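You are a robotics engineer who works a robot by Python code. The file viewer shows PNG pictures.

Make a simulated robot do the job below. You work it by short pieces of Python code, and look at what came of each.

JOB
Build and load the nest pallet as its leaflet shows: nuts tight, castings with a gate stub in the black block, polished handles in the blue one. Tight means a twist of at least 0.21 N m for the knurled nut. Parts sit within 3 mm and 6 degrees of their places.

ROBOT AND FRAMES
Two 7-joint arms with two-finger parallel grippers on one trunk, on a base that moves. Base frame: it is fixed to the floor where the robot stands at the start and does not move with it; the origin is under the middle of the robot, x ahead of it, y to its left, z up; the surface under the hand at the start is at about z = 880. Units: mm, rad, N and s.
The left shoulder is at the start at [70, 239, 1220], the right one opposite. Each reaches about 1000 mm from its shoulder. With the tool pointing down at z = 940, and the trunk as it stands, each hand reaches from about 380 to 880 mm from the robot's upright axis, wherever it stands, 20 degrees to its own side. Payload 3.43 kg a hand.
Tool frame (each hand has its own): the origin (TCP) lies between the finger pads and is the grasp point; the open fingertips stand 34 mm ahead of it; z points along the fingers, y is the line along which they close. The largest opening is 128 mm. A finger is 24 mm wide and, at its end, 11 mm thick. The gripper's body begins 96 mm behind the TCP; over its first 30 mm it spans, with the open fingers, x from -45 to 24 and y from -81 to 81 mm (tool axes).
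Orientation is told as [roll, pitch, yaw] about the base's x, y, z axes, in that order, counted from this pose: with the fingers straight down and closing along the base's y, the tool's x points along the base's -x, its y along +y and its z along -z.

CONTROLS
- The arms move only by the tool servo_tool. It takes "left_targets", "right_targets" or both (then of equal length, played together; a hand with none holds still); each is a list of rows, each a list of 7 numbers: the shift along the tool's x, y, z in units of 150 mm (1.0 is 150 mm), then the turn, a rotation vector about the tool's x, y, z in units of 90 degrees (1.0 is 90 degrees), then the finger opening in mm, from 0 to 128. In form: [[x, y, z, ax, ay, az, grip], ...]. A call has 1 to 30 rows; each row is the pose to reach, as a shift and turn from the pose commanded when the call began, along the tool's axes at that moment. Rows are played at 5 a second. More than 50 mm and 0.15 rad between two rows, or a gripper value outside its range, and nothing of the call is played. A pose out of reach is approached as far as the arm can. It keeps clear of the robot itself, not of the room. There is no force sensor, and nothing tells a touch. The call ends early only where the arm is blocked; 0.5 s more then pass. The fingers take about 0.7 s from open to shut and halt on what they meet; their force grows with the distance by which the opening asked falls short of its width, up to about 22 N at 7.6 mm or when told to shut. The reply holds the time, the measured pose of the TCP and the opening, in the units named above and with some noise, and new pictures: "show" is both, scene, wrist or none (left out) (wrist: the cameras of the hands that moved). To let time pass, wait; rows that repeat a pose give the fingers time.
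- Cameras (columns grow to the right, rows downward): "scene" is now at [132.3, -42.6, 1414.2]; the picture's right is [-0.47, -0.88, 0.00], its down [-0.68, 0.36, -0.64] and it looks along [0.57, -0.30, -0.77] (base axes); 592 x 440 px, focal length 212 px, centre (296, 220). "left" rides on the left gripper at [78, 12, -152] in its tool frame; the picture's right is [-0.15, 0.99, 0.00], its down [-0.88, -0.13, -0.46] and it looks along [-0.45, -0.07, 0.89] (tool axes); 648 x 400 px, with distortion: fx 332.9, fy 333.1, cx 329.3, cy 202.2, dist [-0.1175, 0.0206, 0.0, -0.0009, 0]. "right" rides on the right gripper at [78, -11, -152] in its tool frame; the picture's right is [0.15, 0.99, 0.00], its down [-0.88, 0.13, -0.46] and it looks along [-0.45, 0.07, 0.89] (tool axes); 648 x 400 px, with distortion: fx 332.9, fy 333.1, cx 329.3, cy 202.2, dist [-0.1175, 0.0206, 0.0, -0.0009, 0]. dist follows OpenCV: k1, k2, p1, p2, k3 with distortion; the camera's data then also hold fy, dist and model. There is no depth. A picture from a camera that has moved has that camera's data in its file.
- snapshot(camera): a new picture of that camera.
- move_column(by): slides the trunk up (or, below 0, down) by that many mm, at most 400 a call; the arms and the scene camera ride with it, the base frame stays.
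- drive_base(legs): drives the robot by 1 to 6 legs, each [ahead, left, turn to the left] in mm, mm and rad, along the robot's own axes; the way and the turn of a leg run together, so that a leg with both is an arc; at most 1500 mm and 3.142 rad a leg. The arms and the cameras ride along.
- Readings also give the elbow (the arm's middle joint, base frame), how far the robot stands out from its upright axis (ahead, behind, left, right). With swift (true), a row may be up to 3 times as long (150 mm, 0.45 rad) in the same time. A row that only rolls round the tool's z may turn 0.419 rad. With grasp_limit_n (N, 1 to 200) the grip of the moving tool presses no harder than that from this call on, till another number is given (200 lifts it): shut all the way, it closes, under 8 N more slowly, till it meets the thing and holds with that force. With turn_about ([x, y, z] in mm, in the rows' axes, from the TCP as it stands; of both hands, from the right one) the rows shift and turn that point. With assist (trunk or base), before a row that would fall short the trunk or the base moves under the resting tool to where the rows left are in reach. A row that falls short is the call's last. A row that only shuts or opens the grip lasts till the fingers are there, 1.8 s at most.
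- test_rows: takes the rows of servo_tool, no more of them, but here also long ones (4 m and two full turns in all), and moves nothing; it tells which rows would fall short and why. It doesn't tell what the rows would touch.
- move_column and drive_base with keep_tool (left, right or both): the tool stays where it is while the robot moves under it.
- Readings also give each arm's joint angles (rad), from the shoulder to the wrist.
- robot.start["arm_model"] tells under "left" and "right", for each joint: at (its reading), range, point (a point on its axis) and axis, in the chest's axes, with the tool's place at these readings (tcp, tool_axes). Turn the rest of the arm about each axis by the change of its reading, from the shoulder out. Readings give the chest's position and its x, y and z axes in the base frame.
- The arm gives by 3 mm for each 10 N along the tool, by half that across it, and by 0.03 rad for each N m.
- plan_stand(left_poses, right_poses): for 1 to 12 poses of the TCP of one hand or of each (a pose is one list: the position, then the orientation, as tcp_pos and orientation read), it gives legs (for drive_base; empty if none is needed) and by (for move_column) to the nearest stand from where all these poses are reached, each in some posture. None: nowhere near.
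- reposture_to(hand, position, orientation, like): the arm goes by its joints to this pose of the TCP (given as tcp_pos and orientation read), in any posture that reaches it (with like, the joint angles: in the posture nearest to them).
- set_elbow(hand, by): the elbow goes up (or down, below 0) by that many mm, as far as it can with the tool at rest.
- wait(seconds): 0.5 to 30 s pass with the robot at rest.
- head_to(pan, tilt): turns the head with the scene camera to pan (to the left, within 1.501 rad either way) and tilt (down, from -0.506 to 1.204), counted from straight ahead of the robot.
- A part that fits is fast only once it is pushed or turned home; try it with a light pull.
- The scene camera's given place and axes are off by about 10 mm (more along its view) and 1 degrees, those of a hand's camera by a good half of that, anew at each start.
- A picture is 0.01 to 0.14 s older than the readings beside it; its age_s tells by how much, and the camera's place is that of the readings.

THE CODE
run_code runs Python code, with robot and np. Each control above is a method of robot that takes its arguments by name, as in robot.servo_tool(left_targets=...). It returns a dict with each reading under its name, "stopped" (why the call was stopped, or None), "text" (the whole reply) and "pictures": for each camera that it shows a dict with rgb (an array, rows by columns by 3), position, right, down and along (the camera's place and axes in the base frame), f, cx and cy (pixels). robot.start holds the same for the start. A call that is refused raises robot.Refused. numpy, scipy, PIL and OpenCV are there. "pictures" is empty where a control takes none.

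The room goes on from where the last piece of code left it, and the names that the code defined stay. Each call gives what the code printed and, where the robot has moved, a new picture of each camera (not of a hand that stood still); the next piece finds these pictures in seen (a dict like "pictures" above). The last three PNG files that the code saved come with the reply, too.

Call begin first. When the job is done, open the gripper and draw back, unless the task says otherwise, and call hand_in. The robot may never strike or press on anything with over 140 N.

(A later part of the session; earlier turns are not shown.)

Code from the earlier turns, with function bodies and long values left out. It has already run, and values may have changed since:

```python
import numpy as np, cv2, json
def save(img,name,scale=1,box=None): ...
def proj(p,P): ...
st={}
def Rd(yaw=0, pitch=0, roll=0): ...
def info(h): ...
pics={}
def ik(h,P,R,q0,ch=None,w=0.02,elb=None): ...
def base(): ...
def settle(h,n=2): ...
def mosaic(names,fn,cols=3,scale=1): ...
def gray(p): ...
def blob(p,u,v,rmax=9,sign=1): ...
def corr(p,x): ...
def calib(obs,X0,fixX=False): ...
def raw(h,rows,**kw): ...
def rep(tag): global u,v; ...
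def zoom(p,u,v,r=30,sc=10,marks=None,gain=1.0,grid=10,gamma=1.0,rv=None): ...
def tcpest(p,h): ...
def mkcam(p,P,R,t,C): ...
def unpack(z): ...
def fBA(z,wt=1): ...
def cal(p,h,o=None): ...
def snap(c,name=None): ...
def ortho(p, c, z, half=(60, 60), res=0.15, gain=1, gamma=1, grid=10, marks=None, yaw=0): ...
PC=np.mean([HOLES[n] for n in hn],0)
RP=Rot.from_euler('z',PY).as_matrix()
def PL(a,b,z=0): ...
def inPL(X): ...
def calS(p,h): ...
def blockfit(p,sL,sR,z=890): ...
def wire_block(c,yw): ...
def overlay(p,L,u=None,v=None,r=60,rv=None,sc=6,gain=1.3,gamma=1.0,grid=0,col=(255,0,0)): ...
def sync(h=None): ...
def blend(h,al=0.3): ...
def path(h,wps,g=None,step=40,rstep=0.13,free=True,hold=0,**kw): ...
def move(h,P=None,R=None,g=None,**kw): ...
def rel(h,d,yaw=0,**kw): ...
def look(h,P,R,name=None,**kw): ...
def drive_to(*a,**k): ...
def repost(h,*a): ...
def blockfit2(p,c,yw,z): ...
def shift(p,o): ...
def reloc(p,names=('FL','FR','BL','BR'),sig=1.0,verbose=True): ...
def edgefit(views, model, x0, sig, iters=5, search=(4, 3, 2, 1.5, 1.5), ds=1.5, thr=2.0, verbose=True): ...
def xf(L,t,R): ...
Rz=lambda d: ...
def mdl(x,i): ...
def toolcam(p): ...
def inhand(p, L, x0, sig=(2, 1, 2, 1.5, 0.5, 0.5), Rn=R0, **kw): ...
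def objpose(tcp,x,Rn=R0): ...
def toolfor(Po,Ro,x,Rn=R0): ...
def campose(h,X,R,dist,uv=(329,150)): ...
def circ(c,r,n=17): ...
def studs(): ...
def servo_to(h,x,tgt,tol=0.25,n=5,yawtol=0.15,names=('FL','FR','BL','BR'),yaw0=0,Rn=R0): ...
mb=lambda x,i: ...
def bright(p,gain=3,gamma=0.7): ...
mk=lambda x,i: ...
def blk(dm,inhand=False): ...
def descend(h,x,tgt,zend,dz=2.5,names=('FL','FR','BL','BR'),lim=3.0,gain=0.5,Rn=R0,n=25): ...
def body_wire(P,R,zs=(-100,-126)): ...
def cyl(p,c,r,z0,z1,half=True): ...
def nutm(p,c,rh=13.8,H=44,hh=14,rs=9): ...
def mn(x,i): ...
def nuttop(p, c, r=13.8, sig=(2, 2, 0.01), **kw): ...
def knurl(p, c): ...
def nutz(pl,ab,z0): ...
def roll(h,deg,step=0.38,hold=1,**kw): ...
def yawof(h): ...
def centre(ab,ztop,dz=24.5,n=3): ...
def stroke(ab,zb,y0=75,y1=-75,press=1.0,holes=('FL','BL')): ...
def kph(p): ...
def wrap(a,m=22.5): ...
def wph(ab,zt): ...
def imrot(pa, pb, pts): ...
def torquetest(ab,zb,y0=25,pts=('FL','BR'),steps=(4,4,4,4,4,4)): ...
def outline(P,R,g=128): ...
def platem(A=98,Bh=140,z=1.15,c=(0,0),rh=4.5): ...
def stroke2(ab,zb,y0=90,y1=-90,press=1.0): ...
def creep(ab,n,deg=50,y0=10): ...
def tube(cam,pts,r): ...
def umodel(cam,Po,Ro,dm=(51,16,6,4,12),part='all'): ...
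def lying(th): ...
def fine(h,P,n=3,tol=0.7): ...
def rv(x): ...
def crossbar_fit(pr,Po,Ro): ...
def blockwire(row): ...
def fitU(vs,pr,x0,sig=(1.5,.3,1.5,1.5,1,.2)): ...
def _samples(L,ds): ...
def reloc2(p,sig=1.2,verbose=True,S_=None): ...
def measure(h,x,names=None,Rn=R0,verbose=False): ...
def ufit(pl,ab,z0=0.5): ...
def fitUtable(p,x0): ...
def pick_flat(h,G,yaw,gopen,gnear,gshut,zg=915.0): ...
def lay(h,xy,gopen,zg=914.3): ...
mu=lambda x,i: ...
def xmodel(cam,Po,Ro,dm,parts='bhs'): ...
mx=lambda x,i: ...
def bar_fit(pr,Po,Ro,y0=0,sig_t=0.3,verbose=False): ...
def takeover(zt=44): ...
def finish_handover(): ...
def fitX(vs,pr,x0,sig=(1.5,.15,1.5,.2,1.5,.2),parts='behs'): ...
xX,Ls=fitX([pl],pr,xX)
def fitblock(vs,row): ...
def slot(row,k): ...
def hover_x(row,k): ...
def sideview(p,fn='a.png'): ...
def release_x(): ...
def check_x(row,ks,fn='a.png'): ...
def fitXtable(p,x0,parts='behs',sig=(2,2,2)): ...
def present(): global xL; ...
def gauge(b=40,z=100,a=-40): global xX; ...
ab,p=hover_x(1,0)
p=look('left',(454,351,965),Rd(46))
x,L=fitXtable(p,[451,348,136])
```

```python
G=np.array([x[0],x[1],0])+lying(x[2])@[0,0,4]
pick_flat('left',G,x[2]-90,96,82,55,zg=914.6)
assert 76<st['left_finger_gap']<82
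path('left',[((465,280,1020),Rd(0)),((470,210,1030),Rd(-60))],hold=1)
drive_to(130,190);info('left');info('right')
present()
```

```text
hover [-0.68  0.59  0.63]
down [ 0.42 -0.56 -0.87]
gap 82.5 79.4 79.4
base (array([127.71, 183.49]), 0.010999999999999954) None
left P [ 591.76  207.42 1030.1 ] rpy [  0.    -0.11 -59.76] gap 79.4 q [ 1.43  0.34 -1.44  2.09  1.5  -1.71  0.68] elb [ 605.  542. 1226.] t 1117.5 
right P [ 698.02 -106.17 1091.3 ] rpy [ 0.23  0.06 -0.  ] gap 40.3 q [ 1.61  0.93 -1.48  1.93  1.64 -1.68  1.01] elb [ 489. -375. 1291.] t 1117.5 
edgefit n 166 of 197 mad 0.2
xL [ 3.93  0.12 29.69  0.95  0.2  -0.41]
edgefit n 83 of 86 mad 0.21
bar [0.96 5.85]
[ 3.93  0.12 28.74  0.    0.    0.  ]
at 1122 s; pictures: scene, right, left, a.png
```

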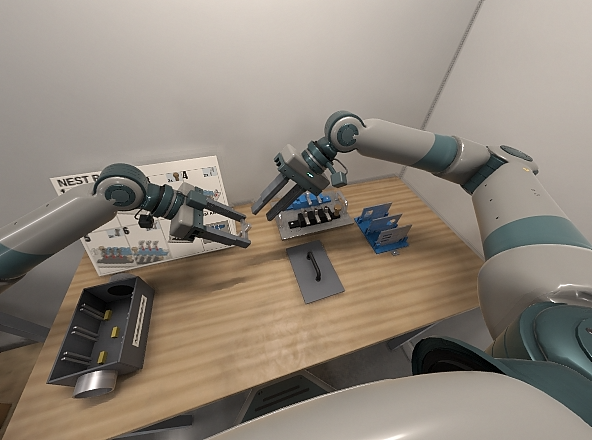

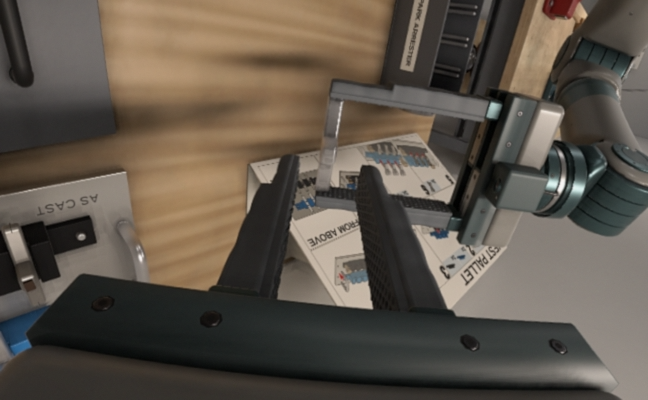

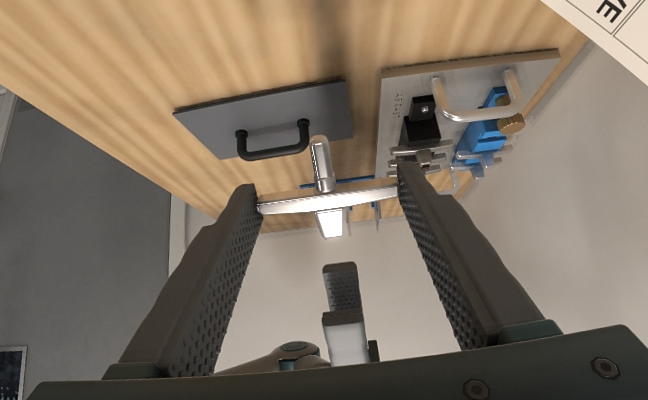

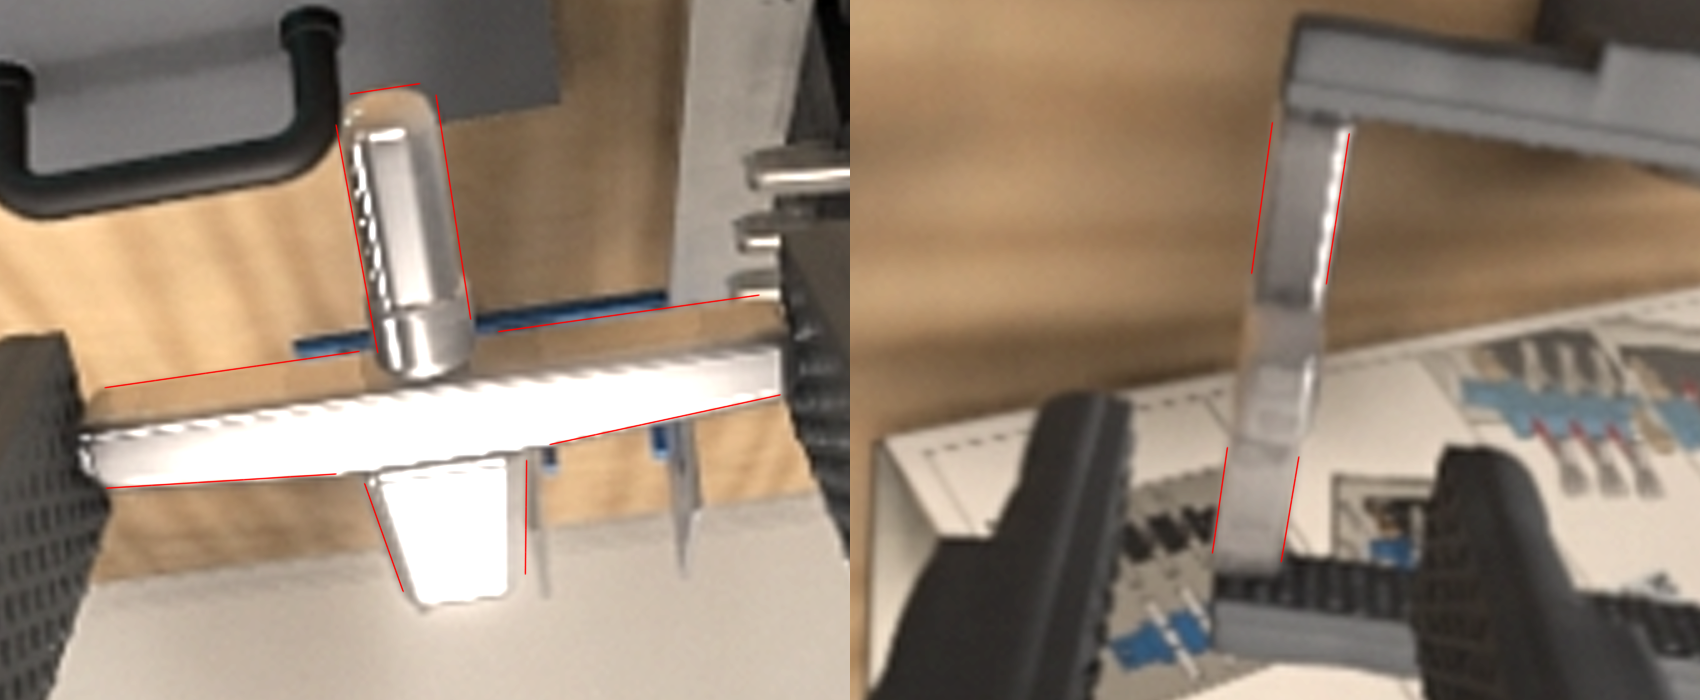

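```python
save(takeover(),'b.png')
finish_handover()
gauge(b=45,z=113,a=-30)
```

```text
[0.21 4.54] [-0.51  1.75  1.32]
[-0.09  4.54] [-0.58  0.83  0.45]
[-0.65  5.71] [ 1.1  -0.78 -1.73]
17.1 11.4
reloc2 [-0.36  0.61 -0.65] n 388 inl 291
reloc2 [0.75 0.06 0.11] n 367 inl 298
edgefit n 164 of 205 mad 0.3
[-0.86 -0.   46.55  0.01  0.02  0.01] 11.4
at 1135 s; pictures: scene, right, left, b.png, a.png
```

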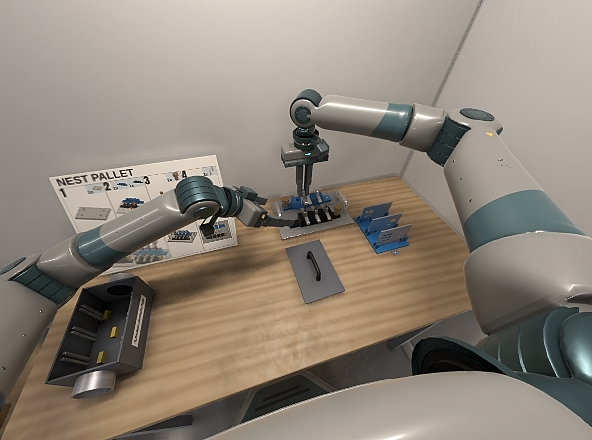

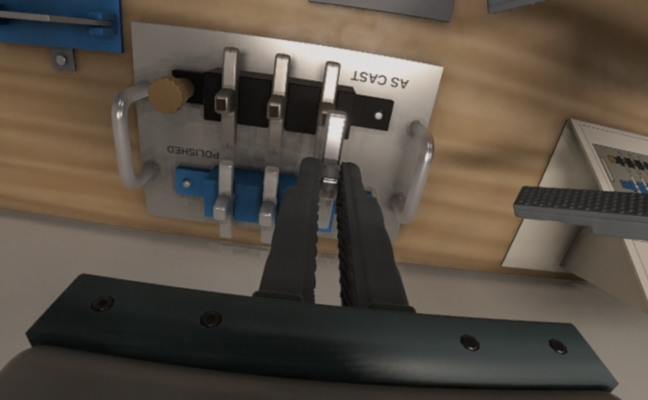

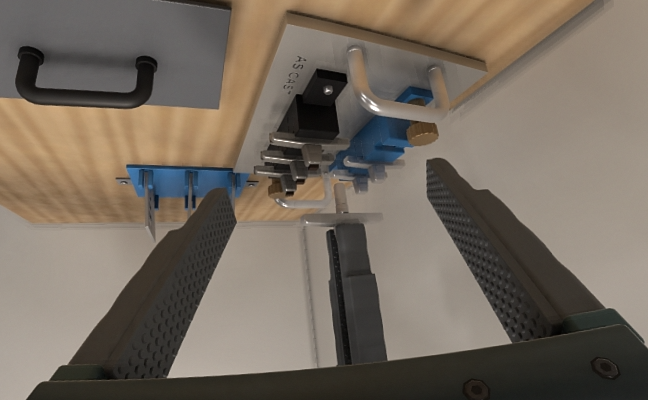

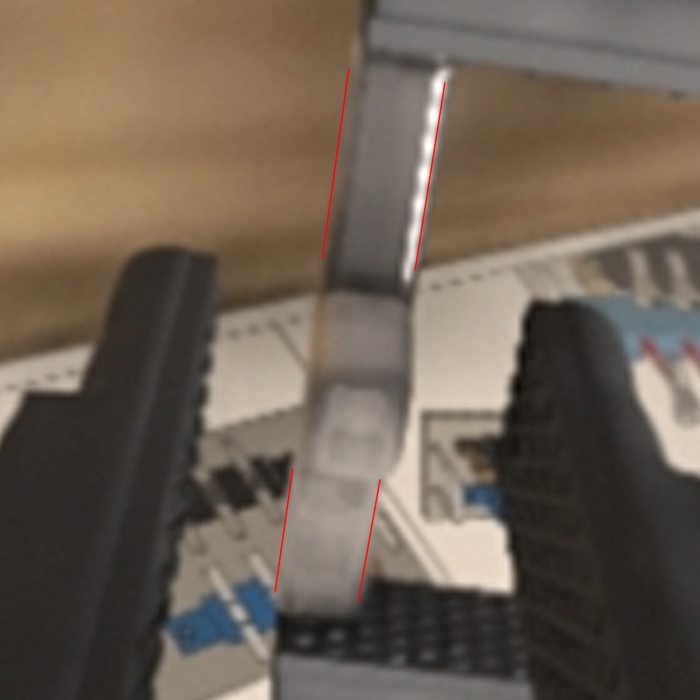

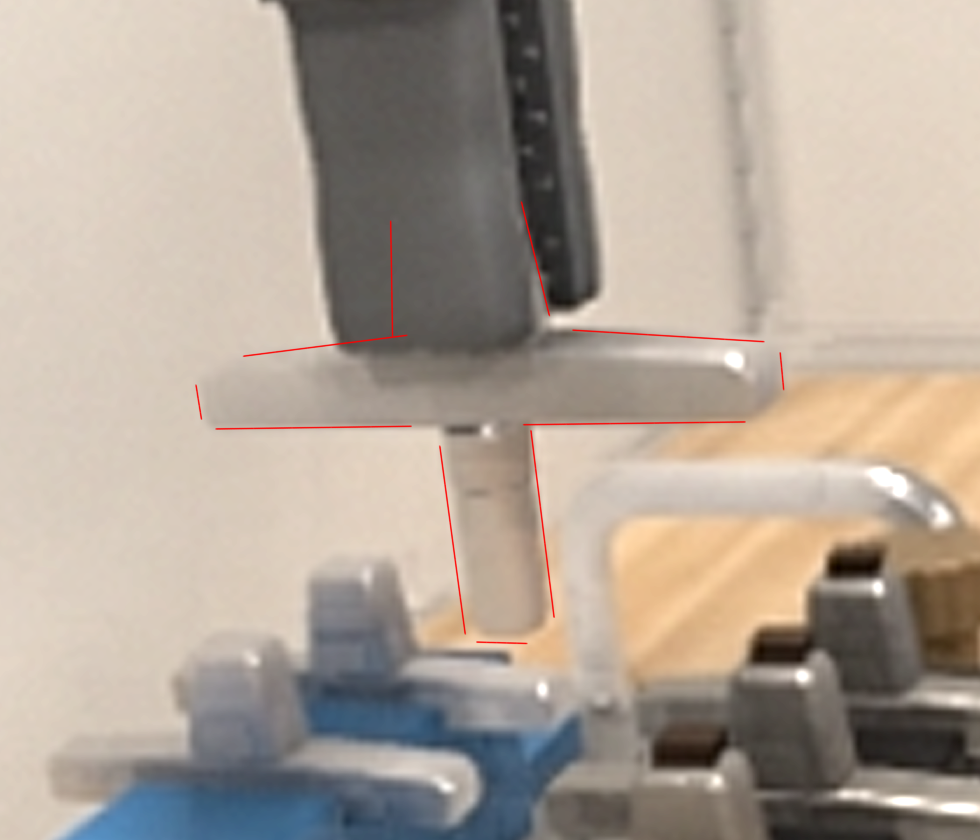

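```python
xX[1]=0;xX[3]=0;xX[5]=0
move('right',*toolfor(PL(47,40,113),RP,xX),step=25)
ab,p=hover_x(1,1)
c=PL(47,60,50);save(ortho(p,c[:2],c[2],(50,60),0.15,gain=1.2,marks=[PL(47.6,39.3+k_,50) for k_ in(17,23)]),'b.png');print(c)
sideview(p)
```

```text
at [47.53 39.38 73.12] [-0.06  0.08  0.15]
 at [48.23 39.94 68.35] [-0.06  0.14  0.15]
 at [47.32 39.07 67.72] [-0.06  0.08  0.15]
 at [47.78 39.65 67.83] [-0.06  0.14  0.15]
[848.79  -7.07 943.13]
at 1141 s; pictures: scene, right, b.png, a.png
```

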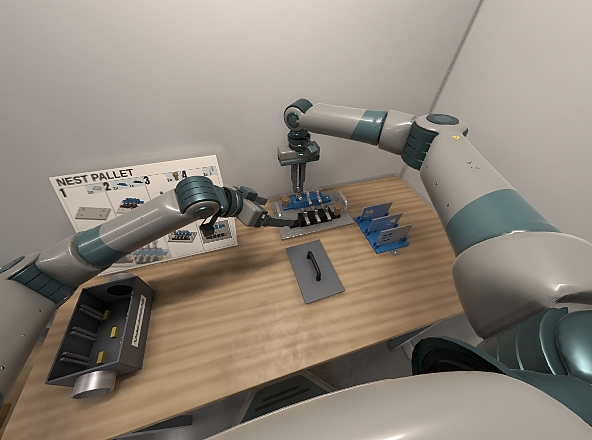

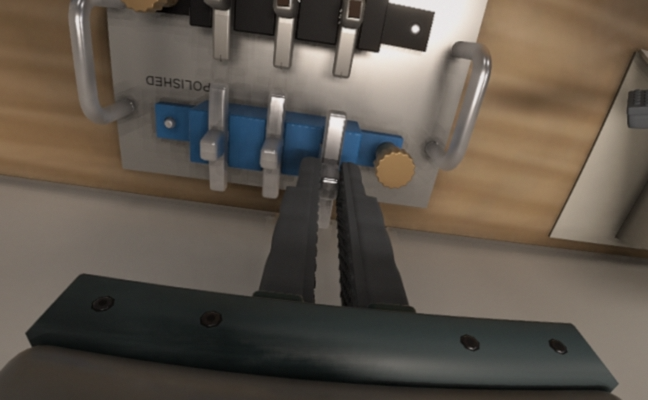

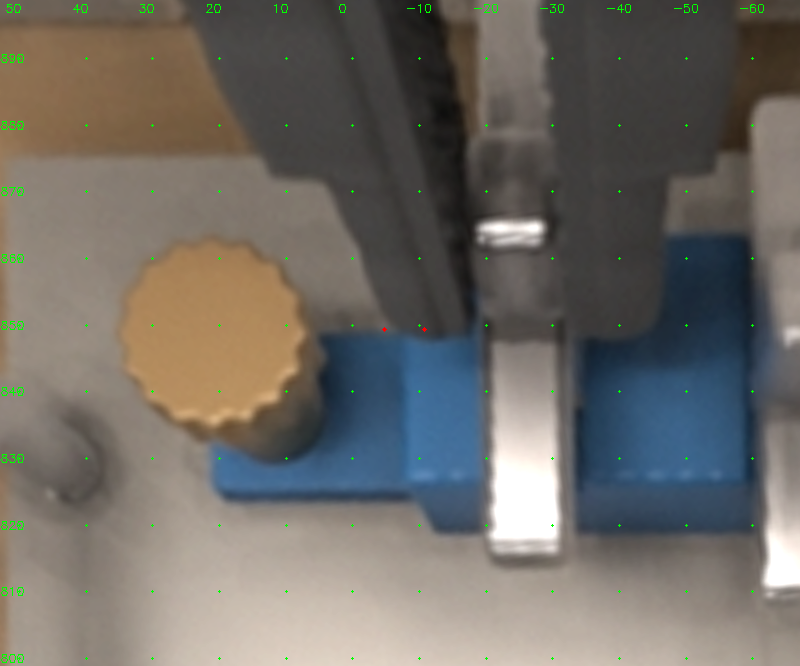

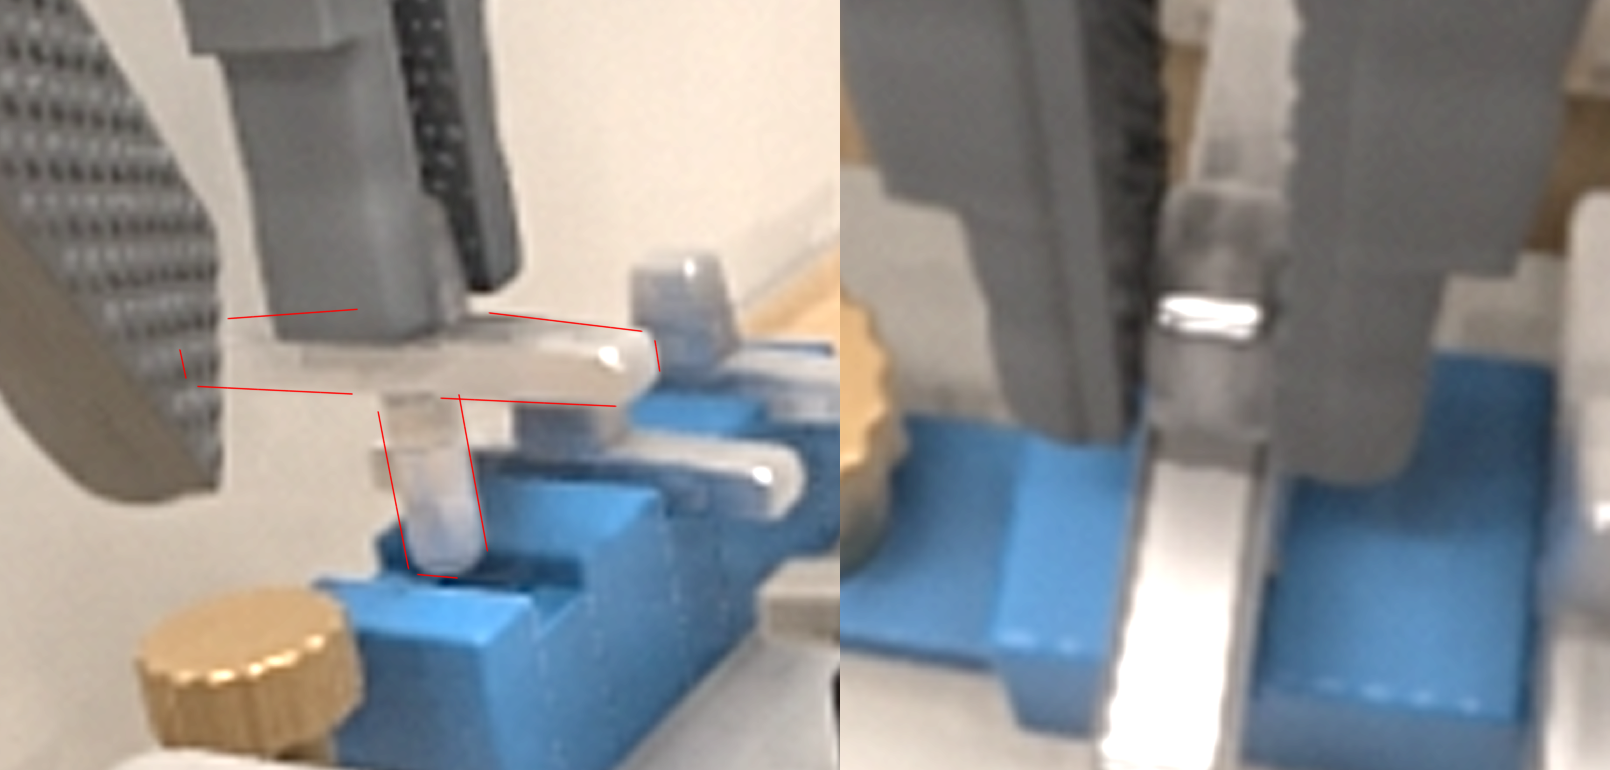

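```python
p=descend('right',xX,ab,27,dz=2.5,lim=2.5)
sideview(p)
```

```text
[47.95 39.47 65.67] [-0.06  0.14  0.15] lag [-0.78 -0.79 -0.39]
[47.68 39.29 62.83] [-0.06  0.14  0.15] lag [-0.68 -0.69 -0.05]
[47.09 39.45 60.19] [-0.06  0.08  0.15] lag [-0.07 -0.86  0.1 ]
[47.99 40.05 57.81] [-0.06  0.14  0.15] lag [-0.75 -1.53 -0.03]
[47.4  38.69 55.46] [-0.06  0.14  0.15] lag [-0.35 -0.55 -0.18]
[48.24 39.52 52.54] [-0.06  0.14  0.15] lag [-1.08 -1.09  0.24]
[47.79 39.35 50.37] [-0.06  0.14  0.15] lag [-0.94 -1.03 -0.09]
[47.18 39.42 47.6 ] [-0.06  0.08  0.15] lag [-0.37 -1.12  0.19]
[47.55 39.13 45.97] [-0.06  0.14  0.15] lag [-0.57 -0.9  -0.68]
[48.39 39.73 43.32] [-0.06  0.14  0.15] lag [-1.37 -1.42 -0.54]
[47.42 38.96 40.68] [-0.06  0.08  0.15] lag [-0.75 -0.86 -0.4 ]
[47.09 38.81 38.11] [ 0.   -0.09  0.09] lag [-0.18 -0.5  -0.32]
[47.21 39.08 35.08] [-0.    0.02  0.04] lag [-0.13 -0.52  0.21]
[47.57 39.3  32.91] [-0.    0.02  0.04] lag [-0.28 -0.64 -0.13]
[47.28 39.35 32.82] [-0.06 -0.03  0.15] lag [ 0.08 -0.74 -2.54]
[47.21 39.4  32.85] [ 0.   -0.03  0.15] lag [ 0.32 -0.76 -5.06]
at 1151 s; pictures: scene, right, a.png
```

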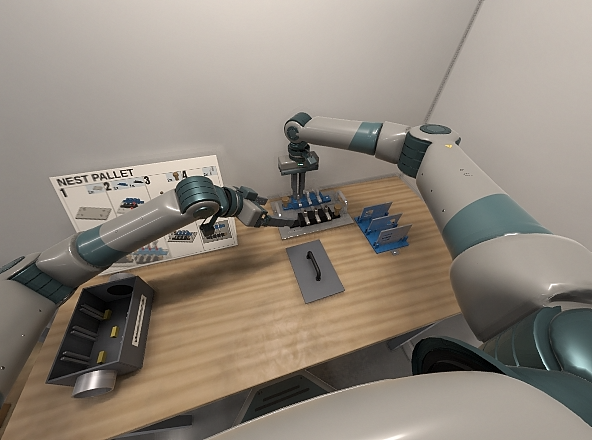

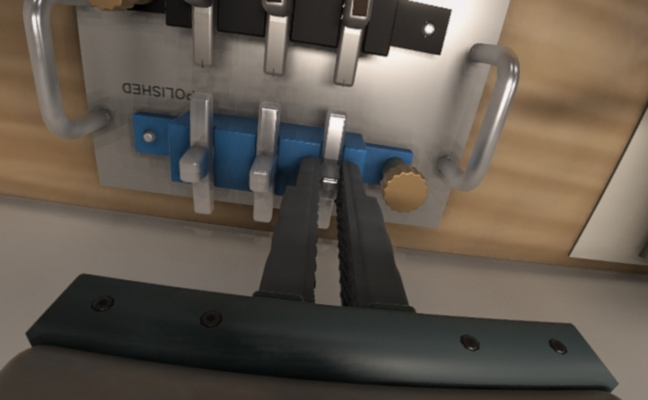

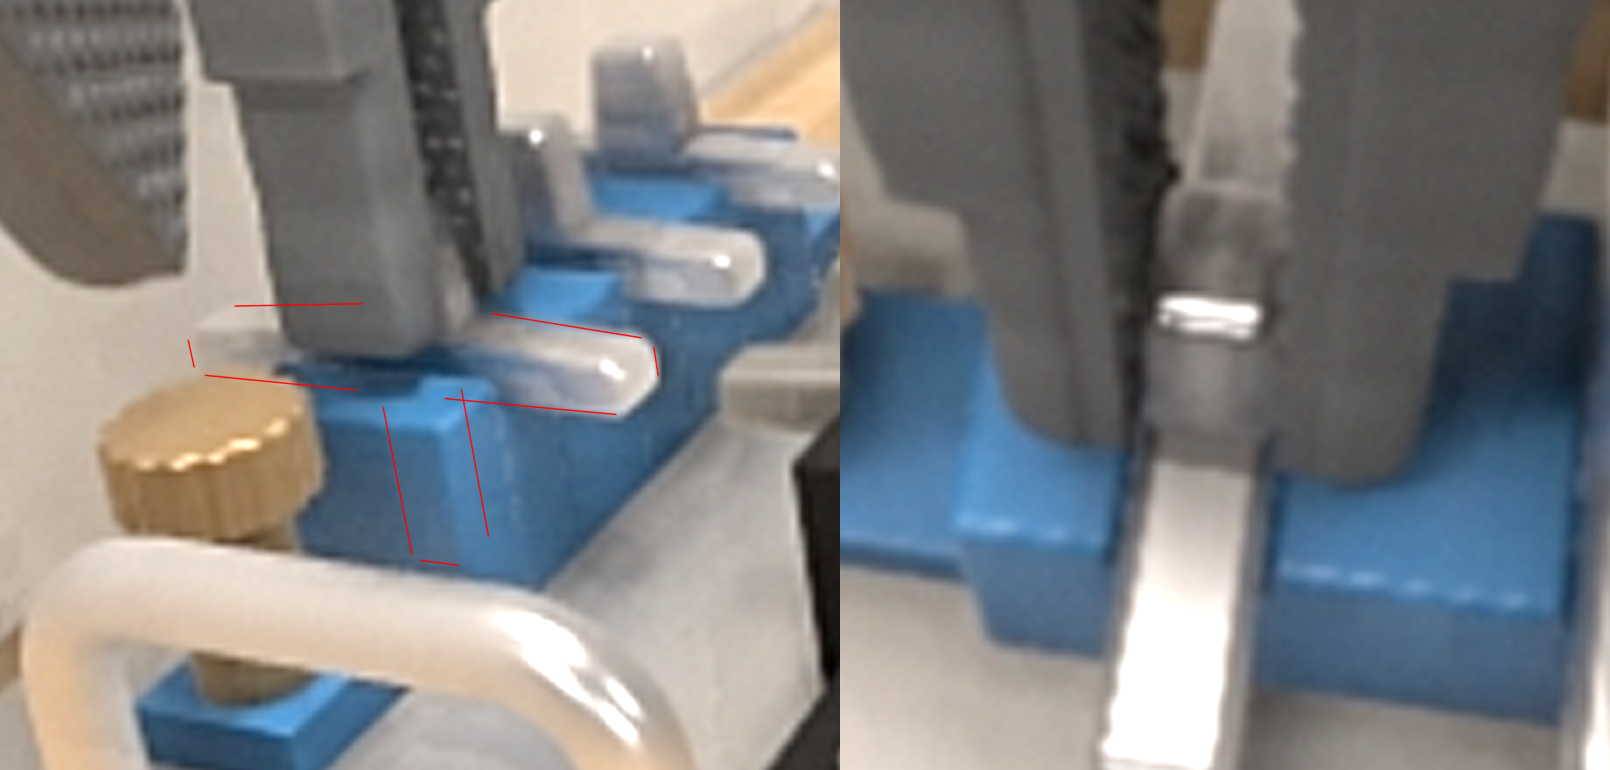

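```python
release_x();check_x(1,[-1,0,1])
pr=reloc2(look('right',PL(5,-5,175),Rd(0),g=128));pl=reloc2(snap('left'))
pics['fin_r']=pr;pics['fin_l']=pl
save(ortho(pr,PC[:2],PC[2]+40,(100,150),0.25,gain=1.3,grid=0),'b.png')
u,v=proj(pl,PL(0,0,25))[0];save(zoom(pl,u,v,140,4,gain=1.3,grid=0,rv=100)[::-1,::-1],'c.png')
```

```text
slot 1 -1 [-0.68 -0.64 32.2  -4.21  0.43  1.15]
slot 1 0 [-0.    0.71 32.65  1.99  0.73  0.98]
slot 1 1 [-0.33 -0.19 32.92 -1.93 -0.61  0.81]
reloc2 [-0.07  0.68  0.69] n 330 inl 262
reloc2 [ 0.77  0.53 -0.33] n 389 inl 290
at 1156 s; pictures: scene, right, a.png, b.png, c.png
```

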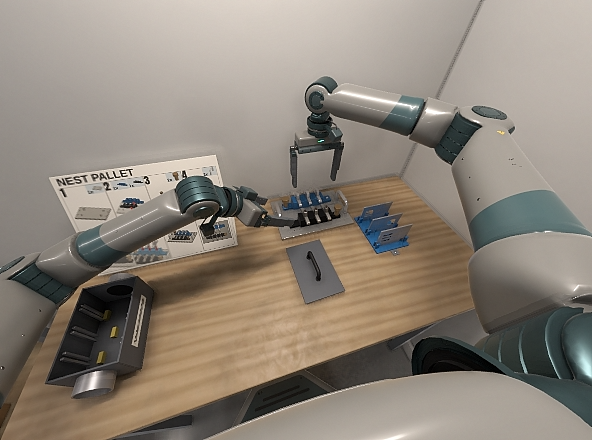

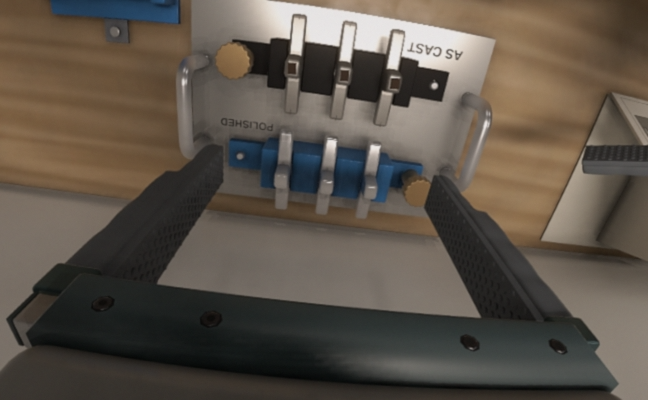

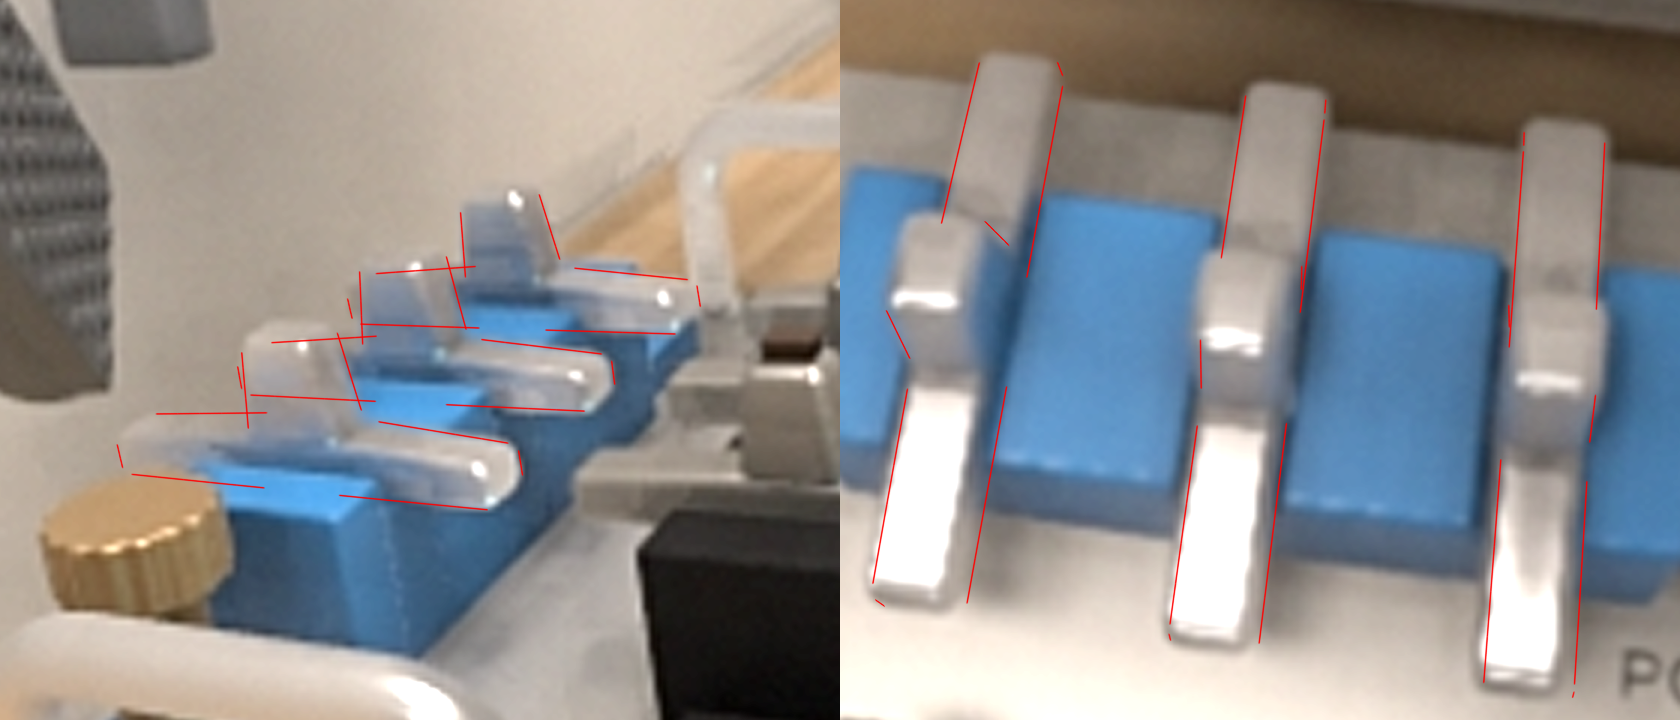

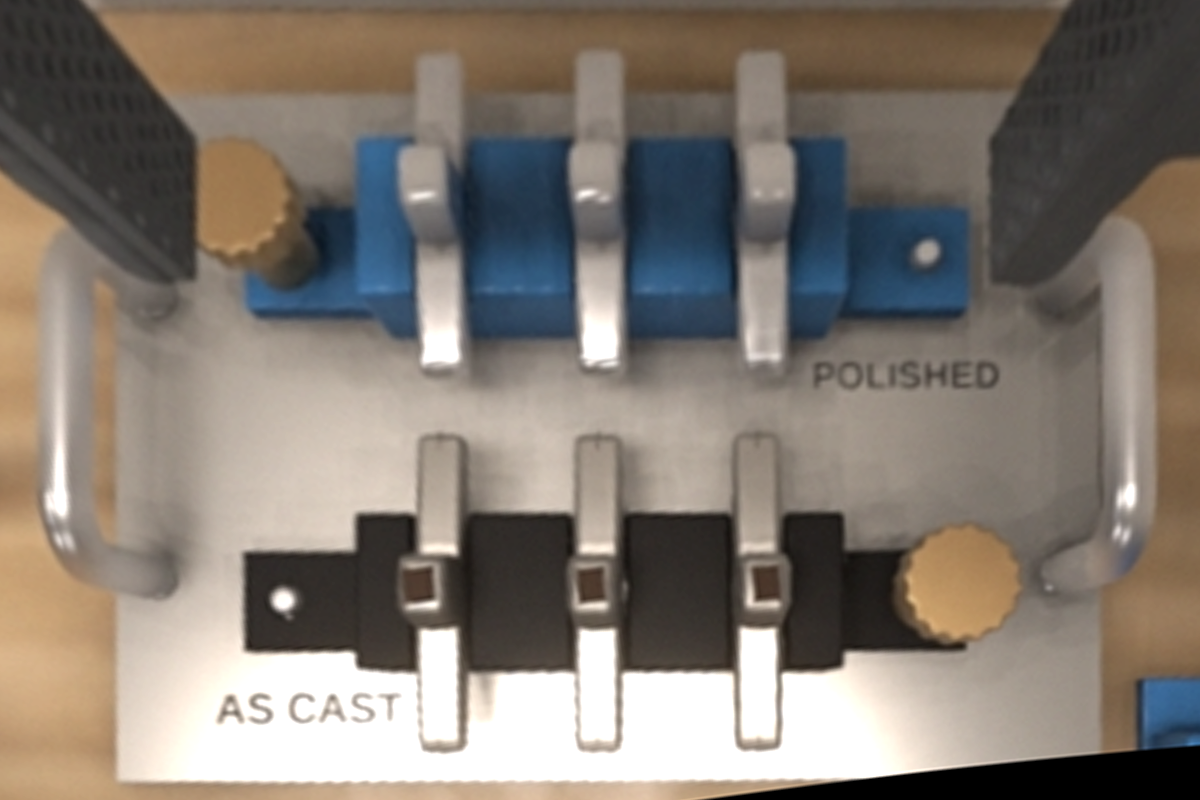

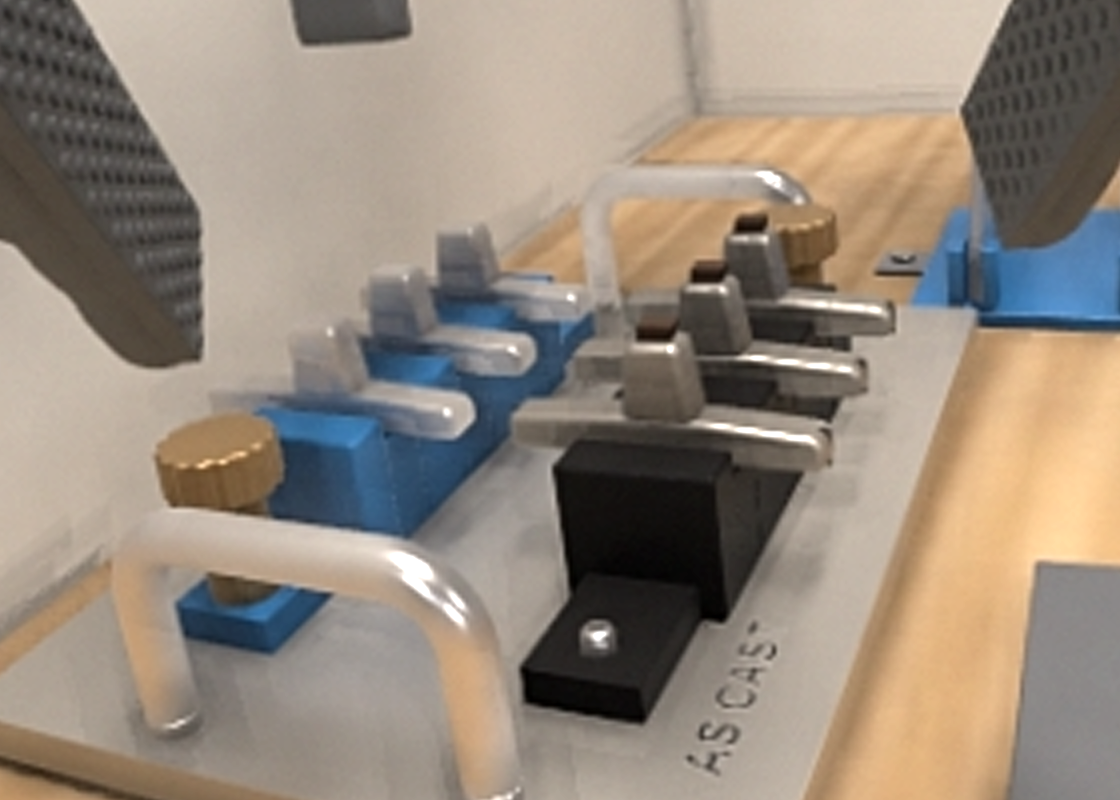

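```python
move('right',(680,-130,1130),Rd(0),g=128)
path('left',[((620,230,1090),Rd(-40,-40)),((620,300,1020),Rd(0,-35))],g=128,hold=2)
p=snap('left');save(cv2.resize(p['rgb'][::-1,::-1],None,fx=2.5,fy=2.5,interpolation=cv2.INTER_CUBIC),'a.png')
path('left',[((580,380,1130),Rd(-30))],hold=1)
drive_to(20,200)
robot.wait(seconds=3);info('left');info('right')
s=snap('scene');save(cv2.resize(s['rgb'][100:340,40:500],None,fx=3,fy=3,interpolation=cv2.INTER_CUBIC),'b.png')
```

```text
base (array([ 23.07, 201.17]), 0.012999999999999956) None
left P [ 468.92  397.87 1131.6 ] rpy [ -0.06  -0.06 -30.02] gap 128.1 q [ 1.57  0.77 -1.3   2.28  1.74 -1.78  0.98] elb [ 411.  724. 1298.] t 1164.6 
right P [ 568.73 -112.47 1128.9 ] rpy [ 0.06  0.06 -0.11] gap 127.9 q [ 1.67  0.99 -1.48  1.97  1.68 -1.71  1.  ] elb [ 354. -375. 1316.] t 1164.6
at 1168 s; pictures: scene, right, left, a.png, b.png
```

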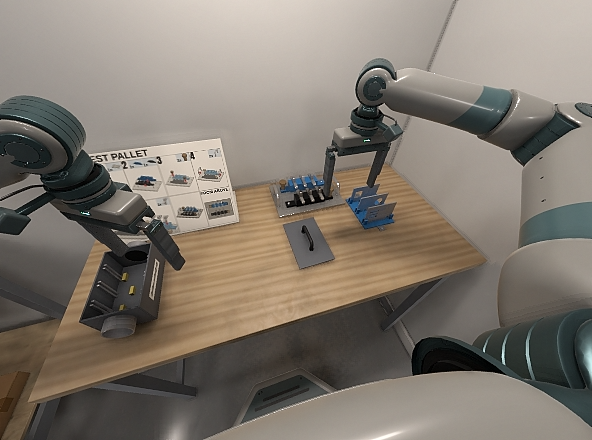

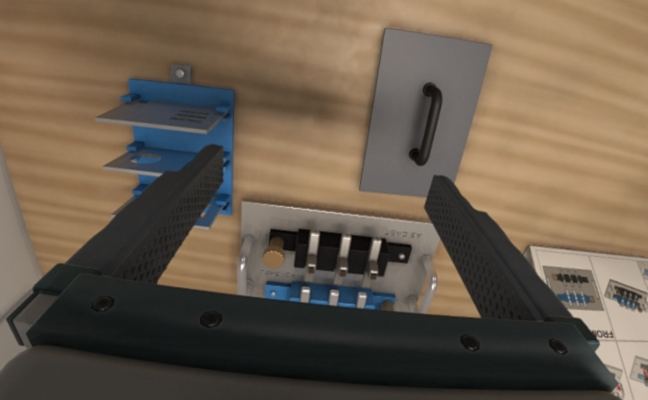

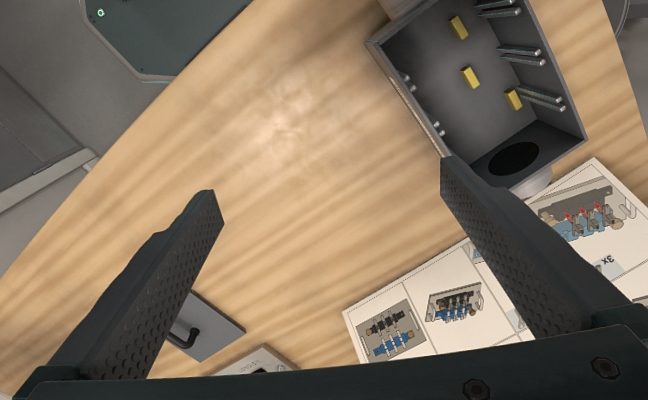

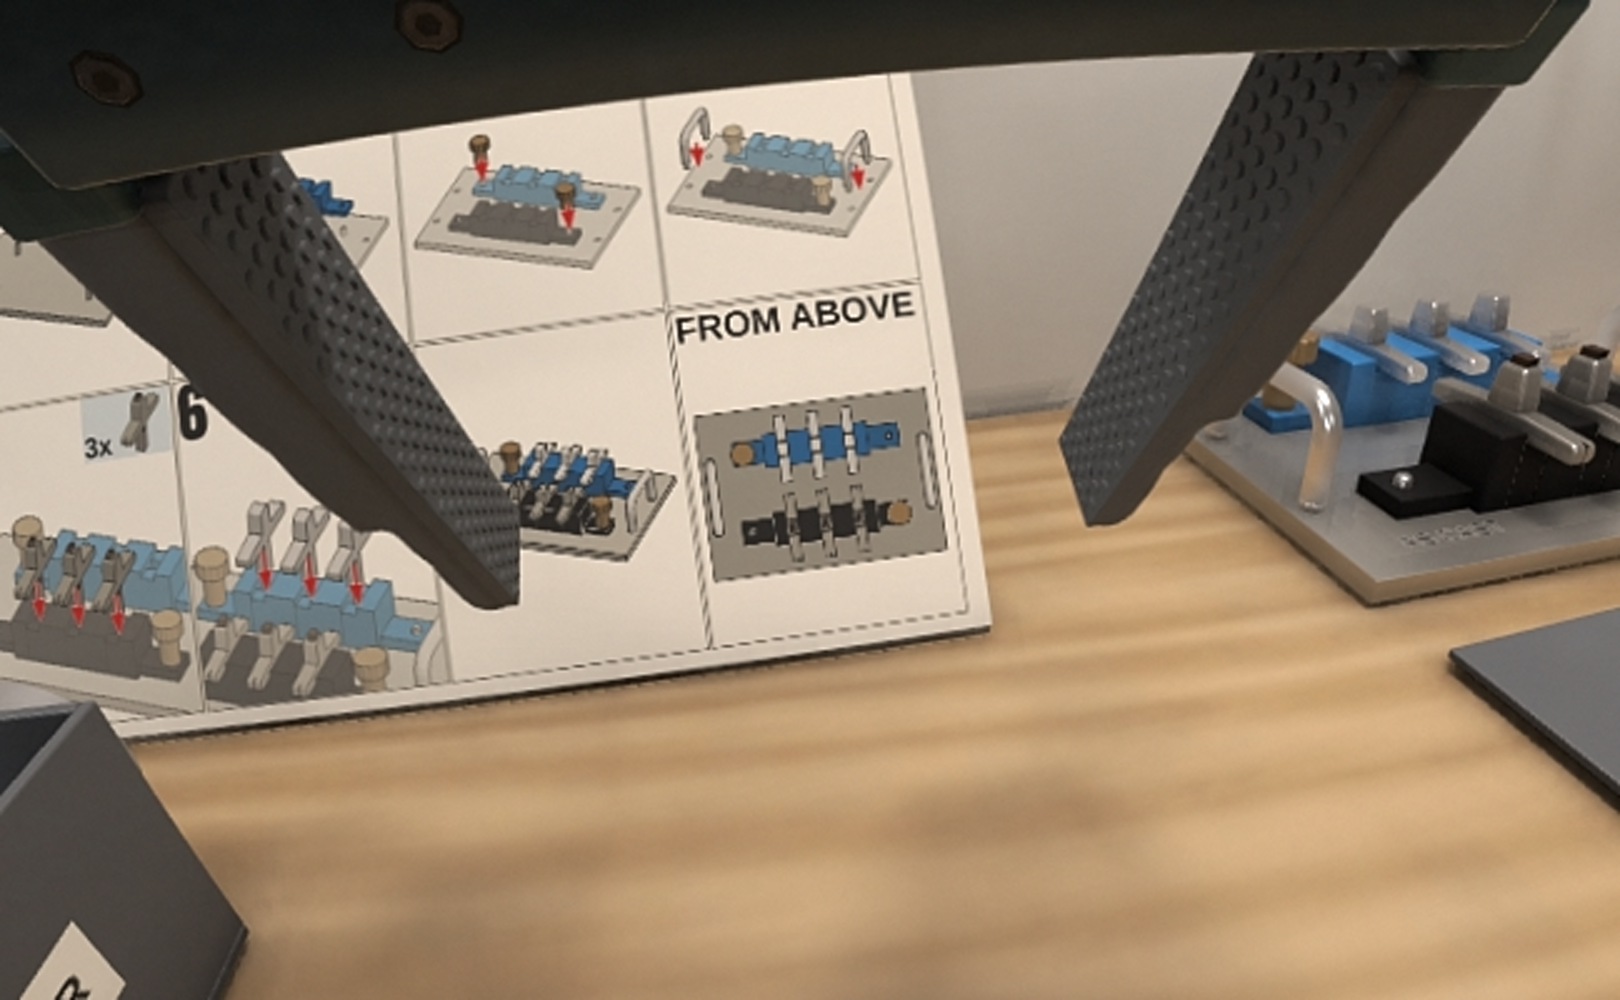

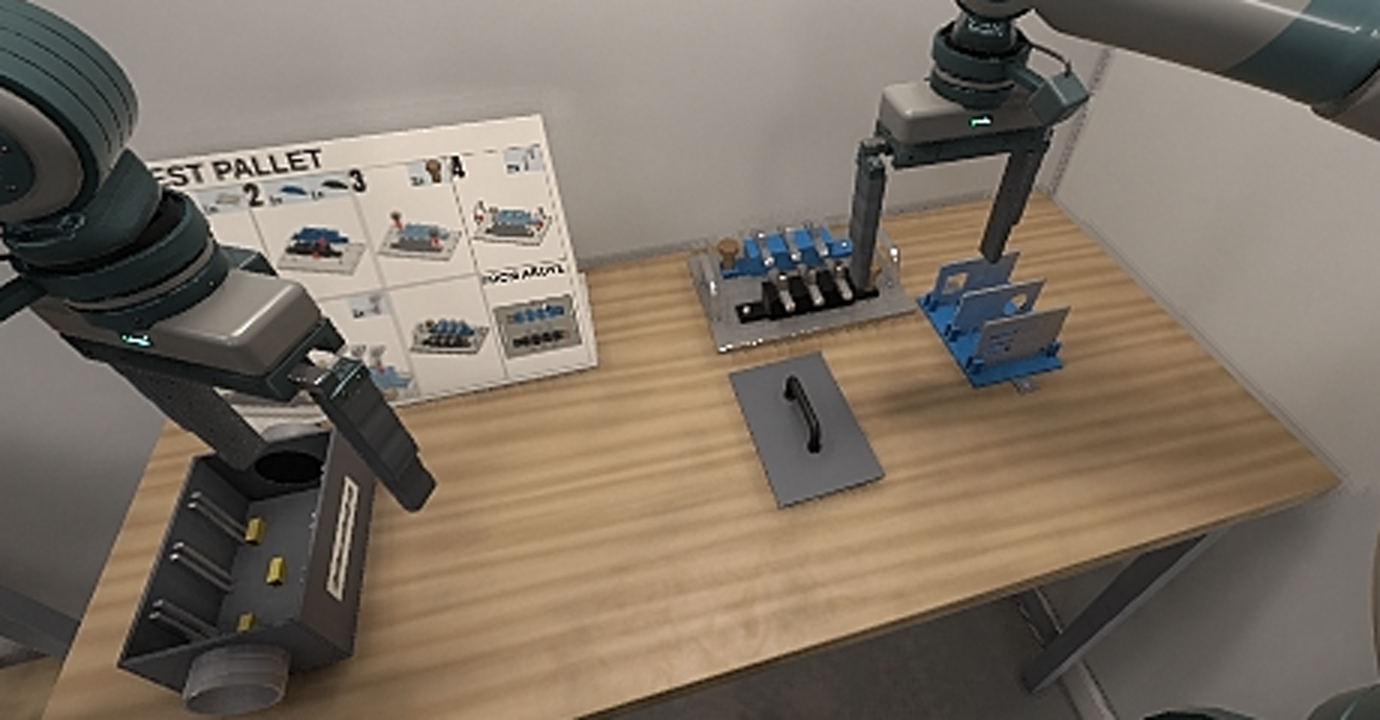

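Request:
hand_in()

```text
Handed in.
```

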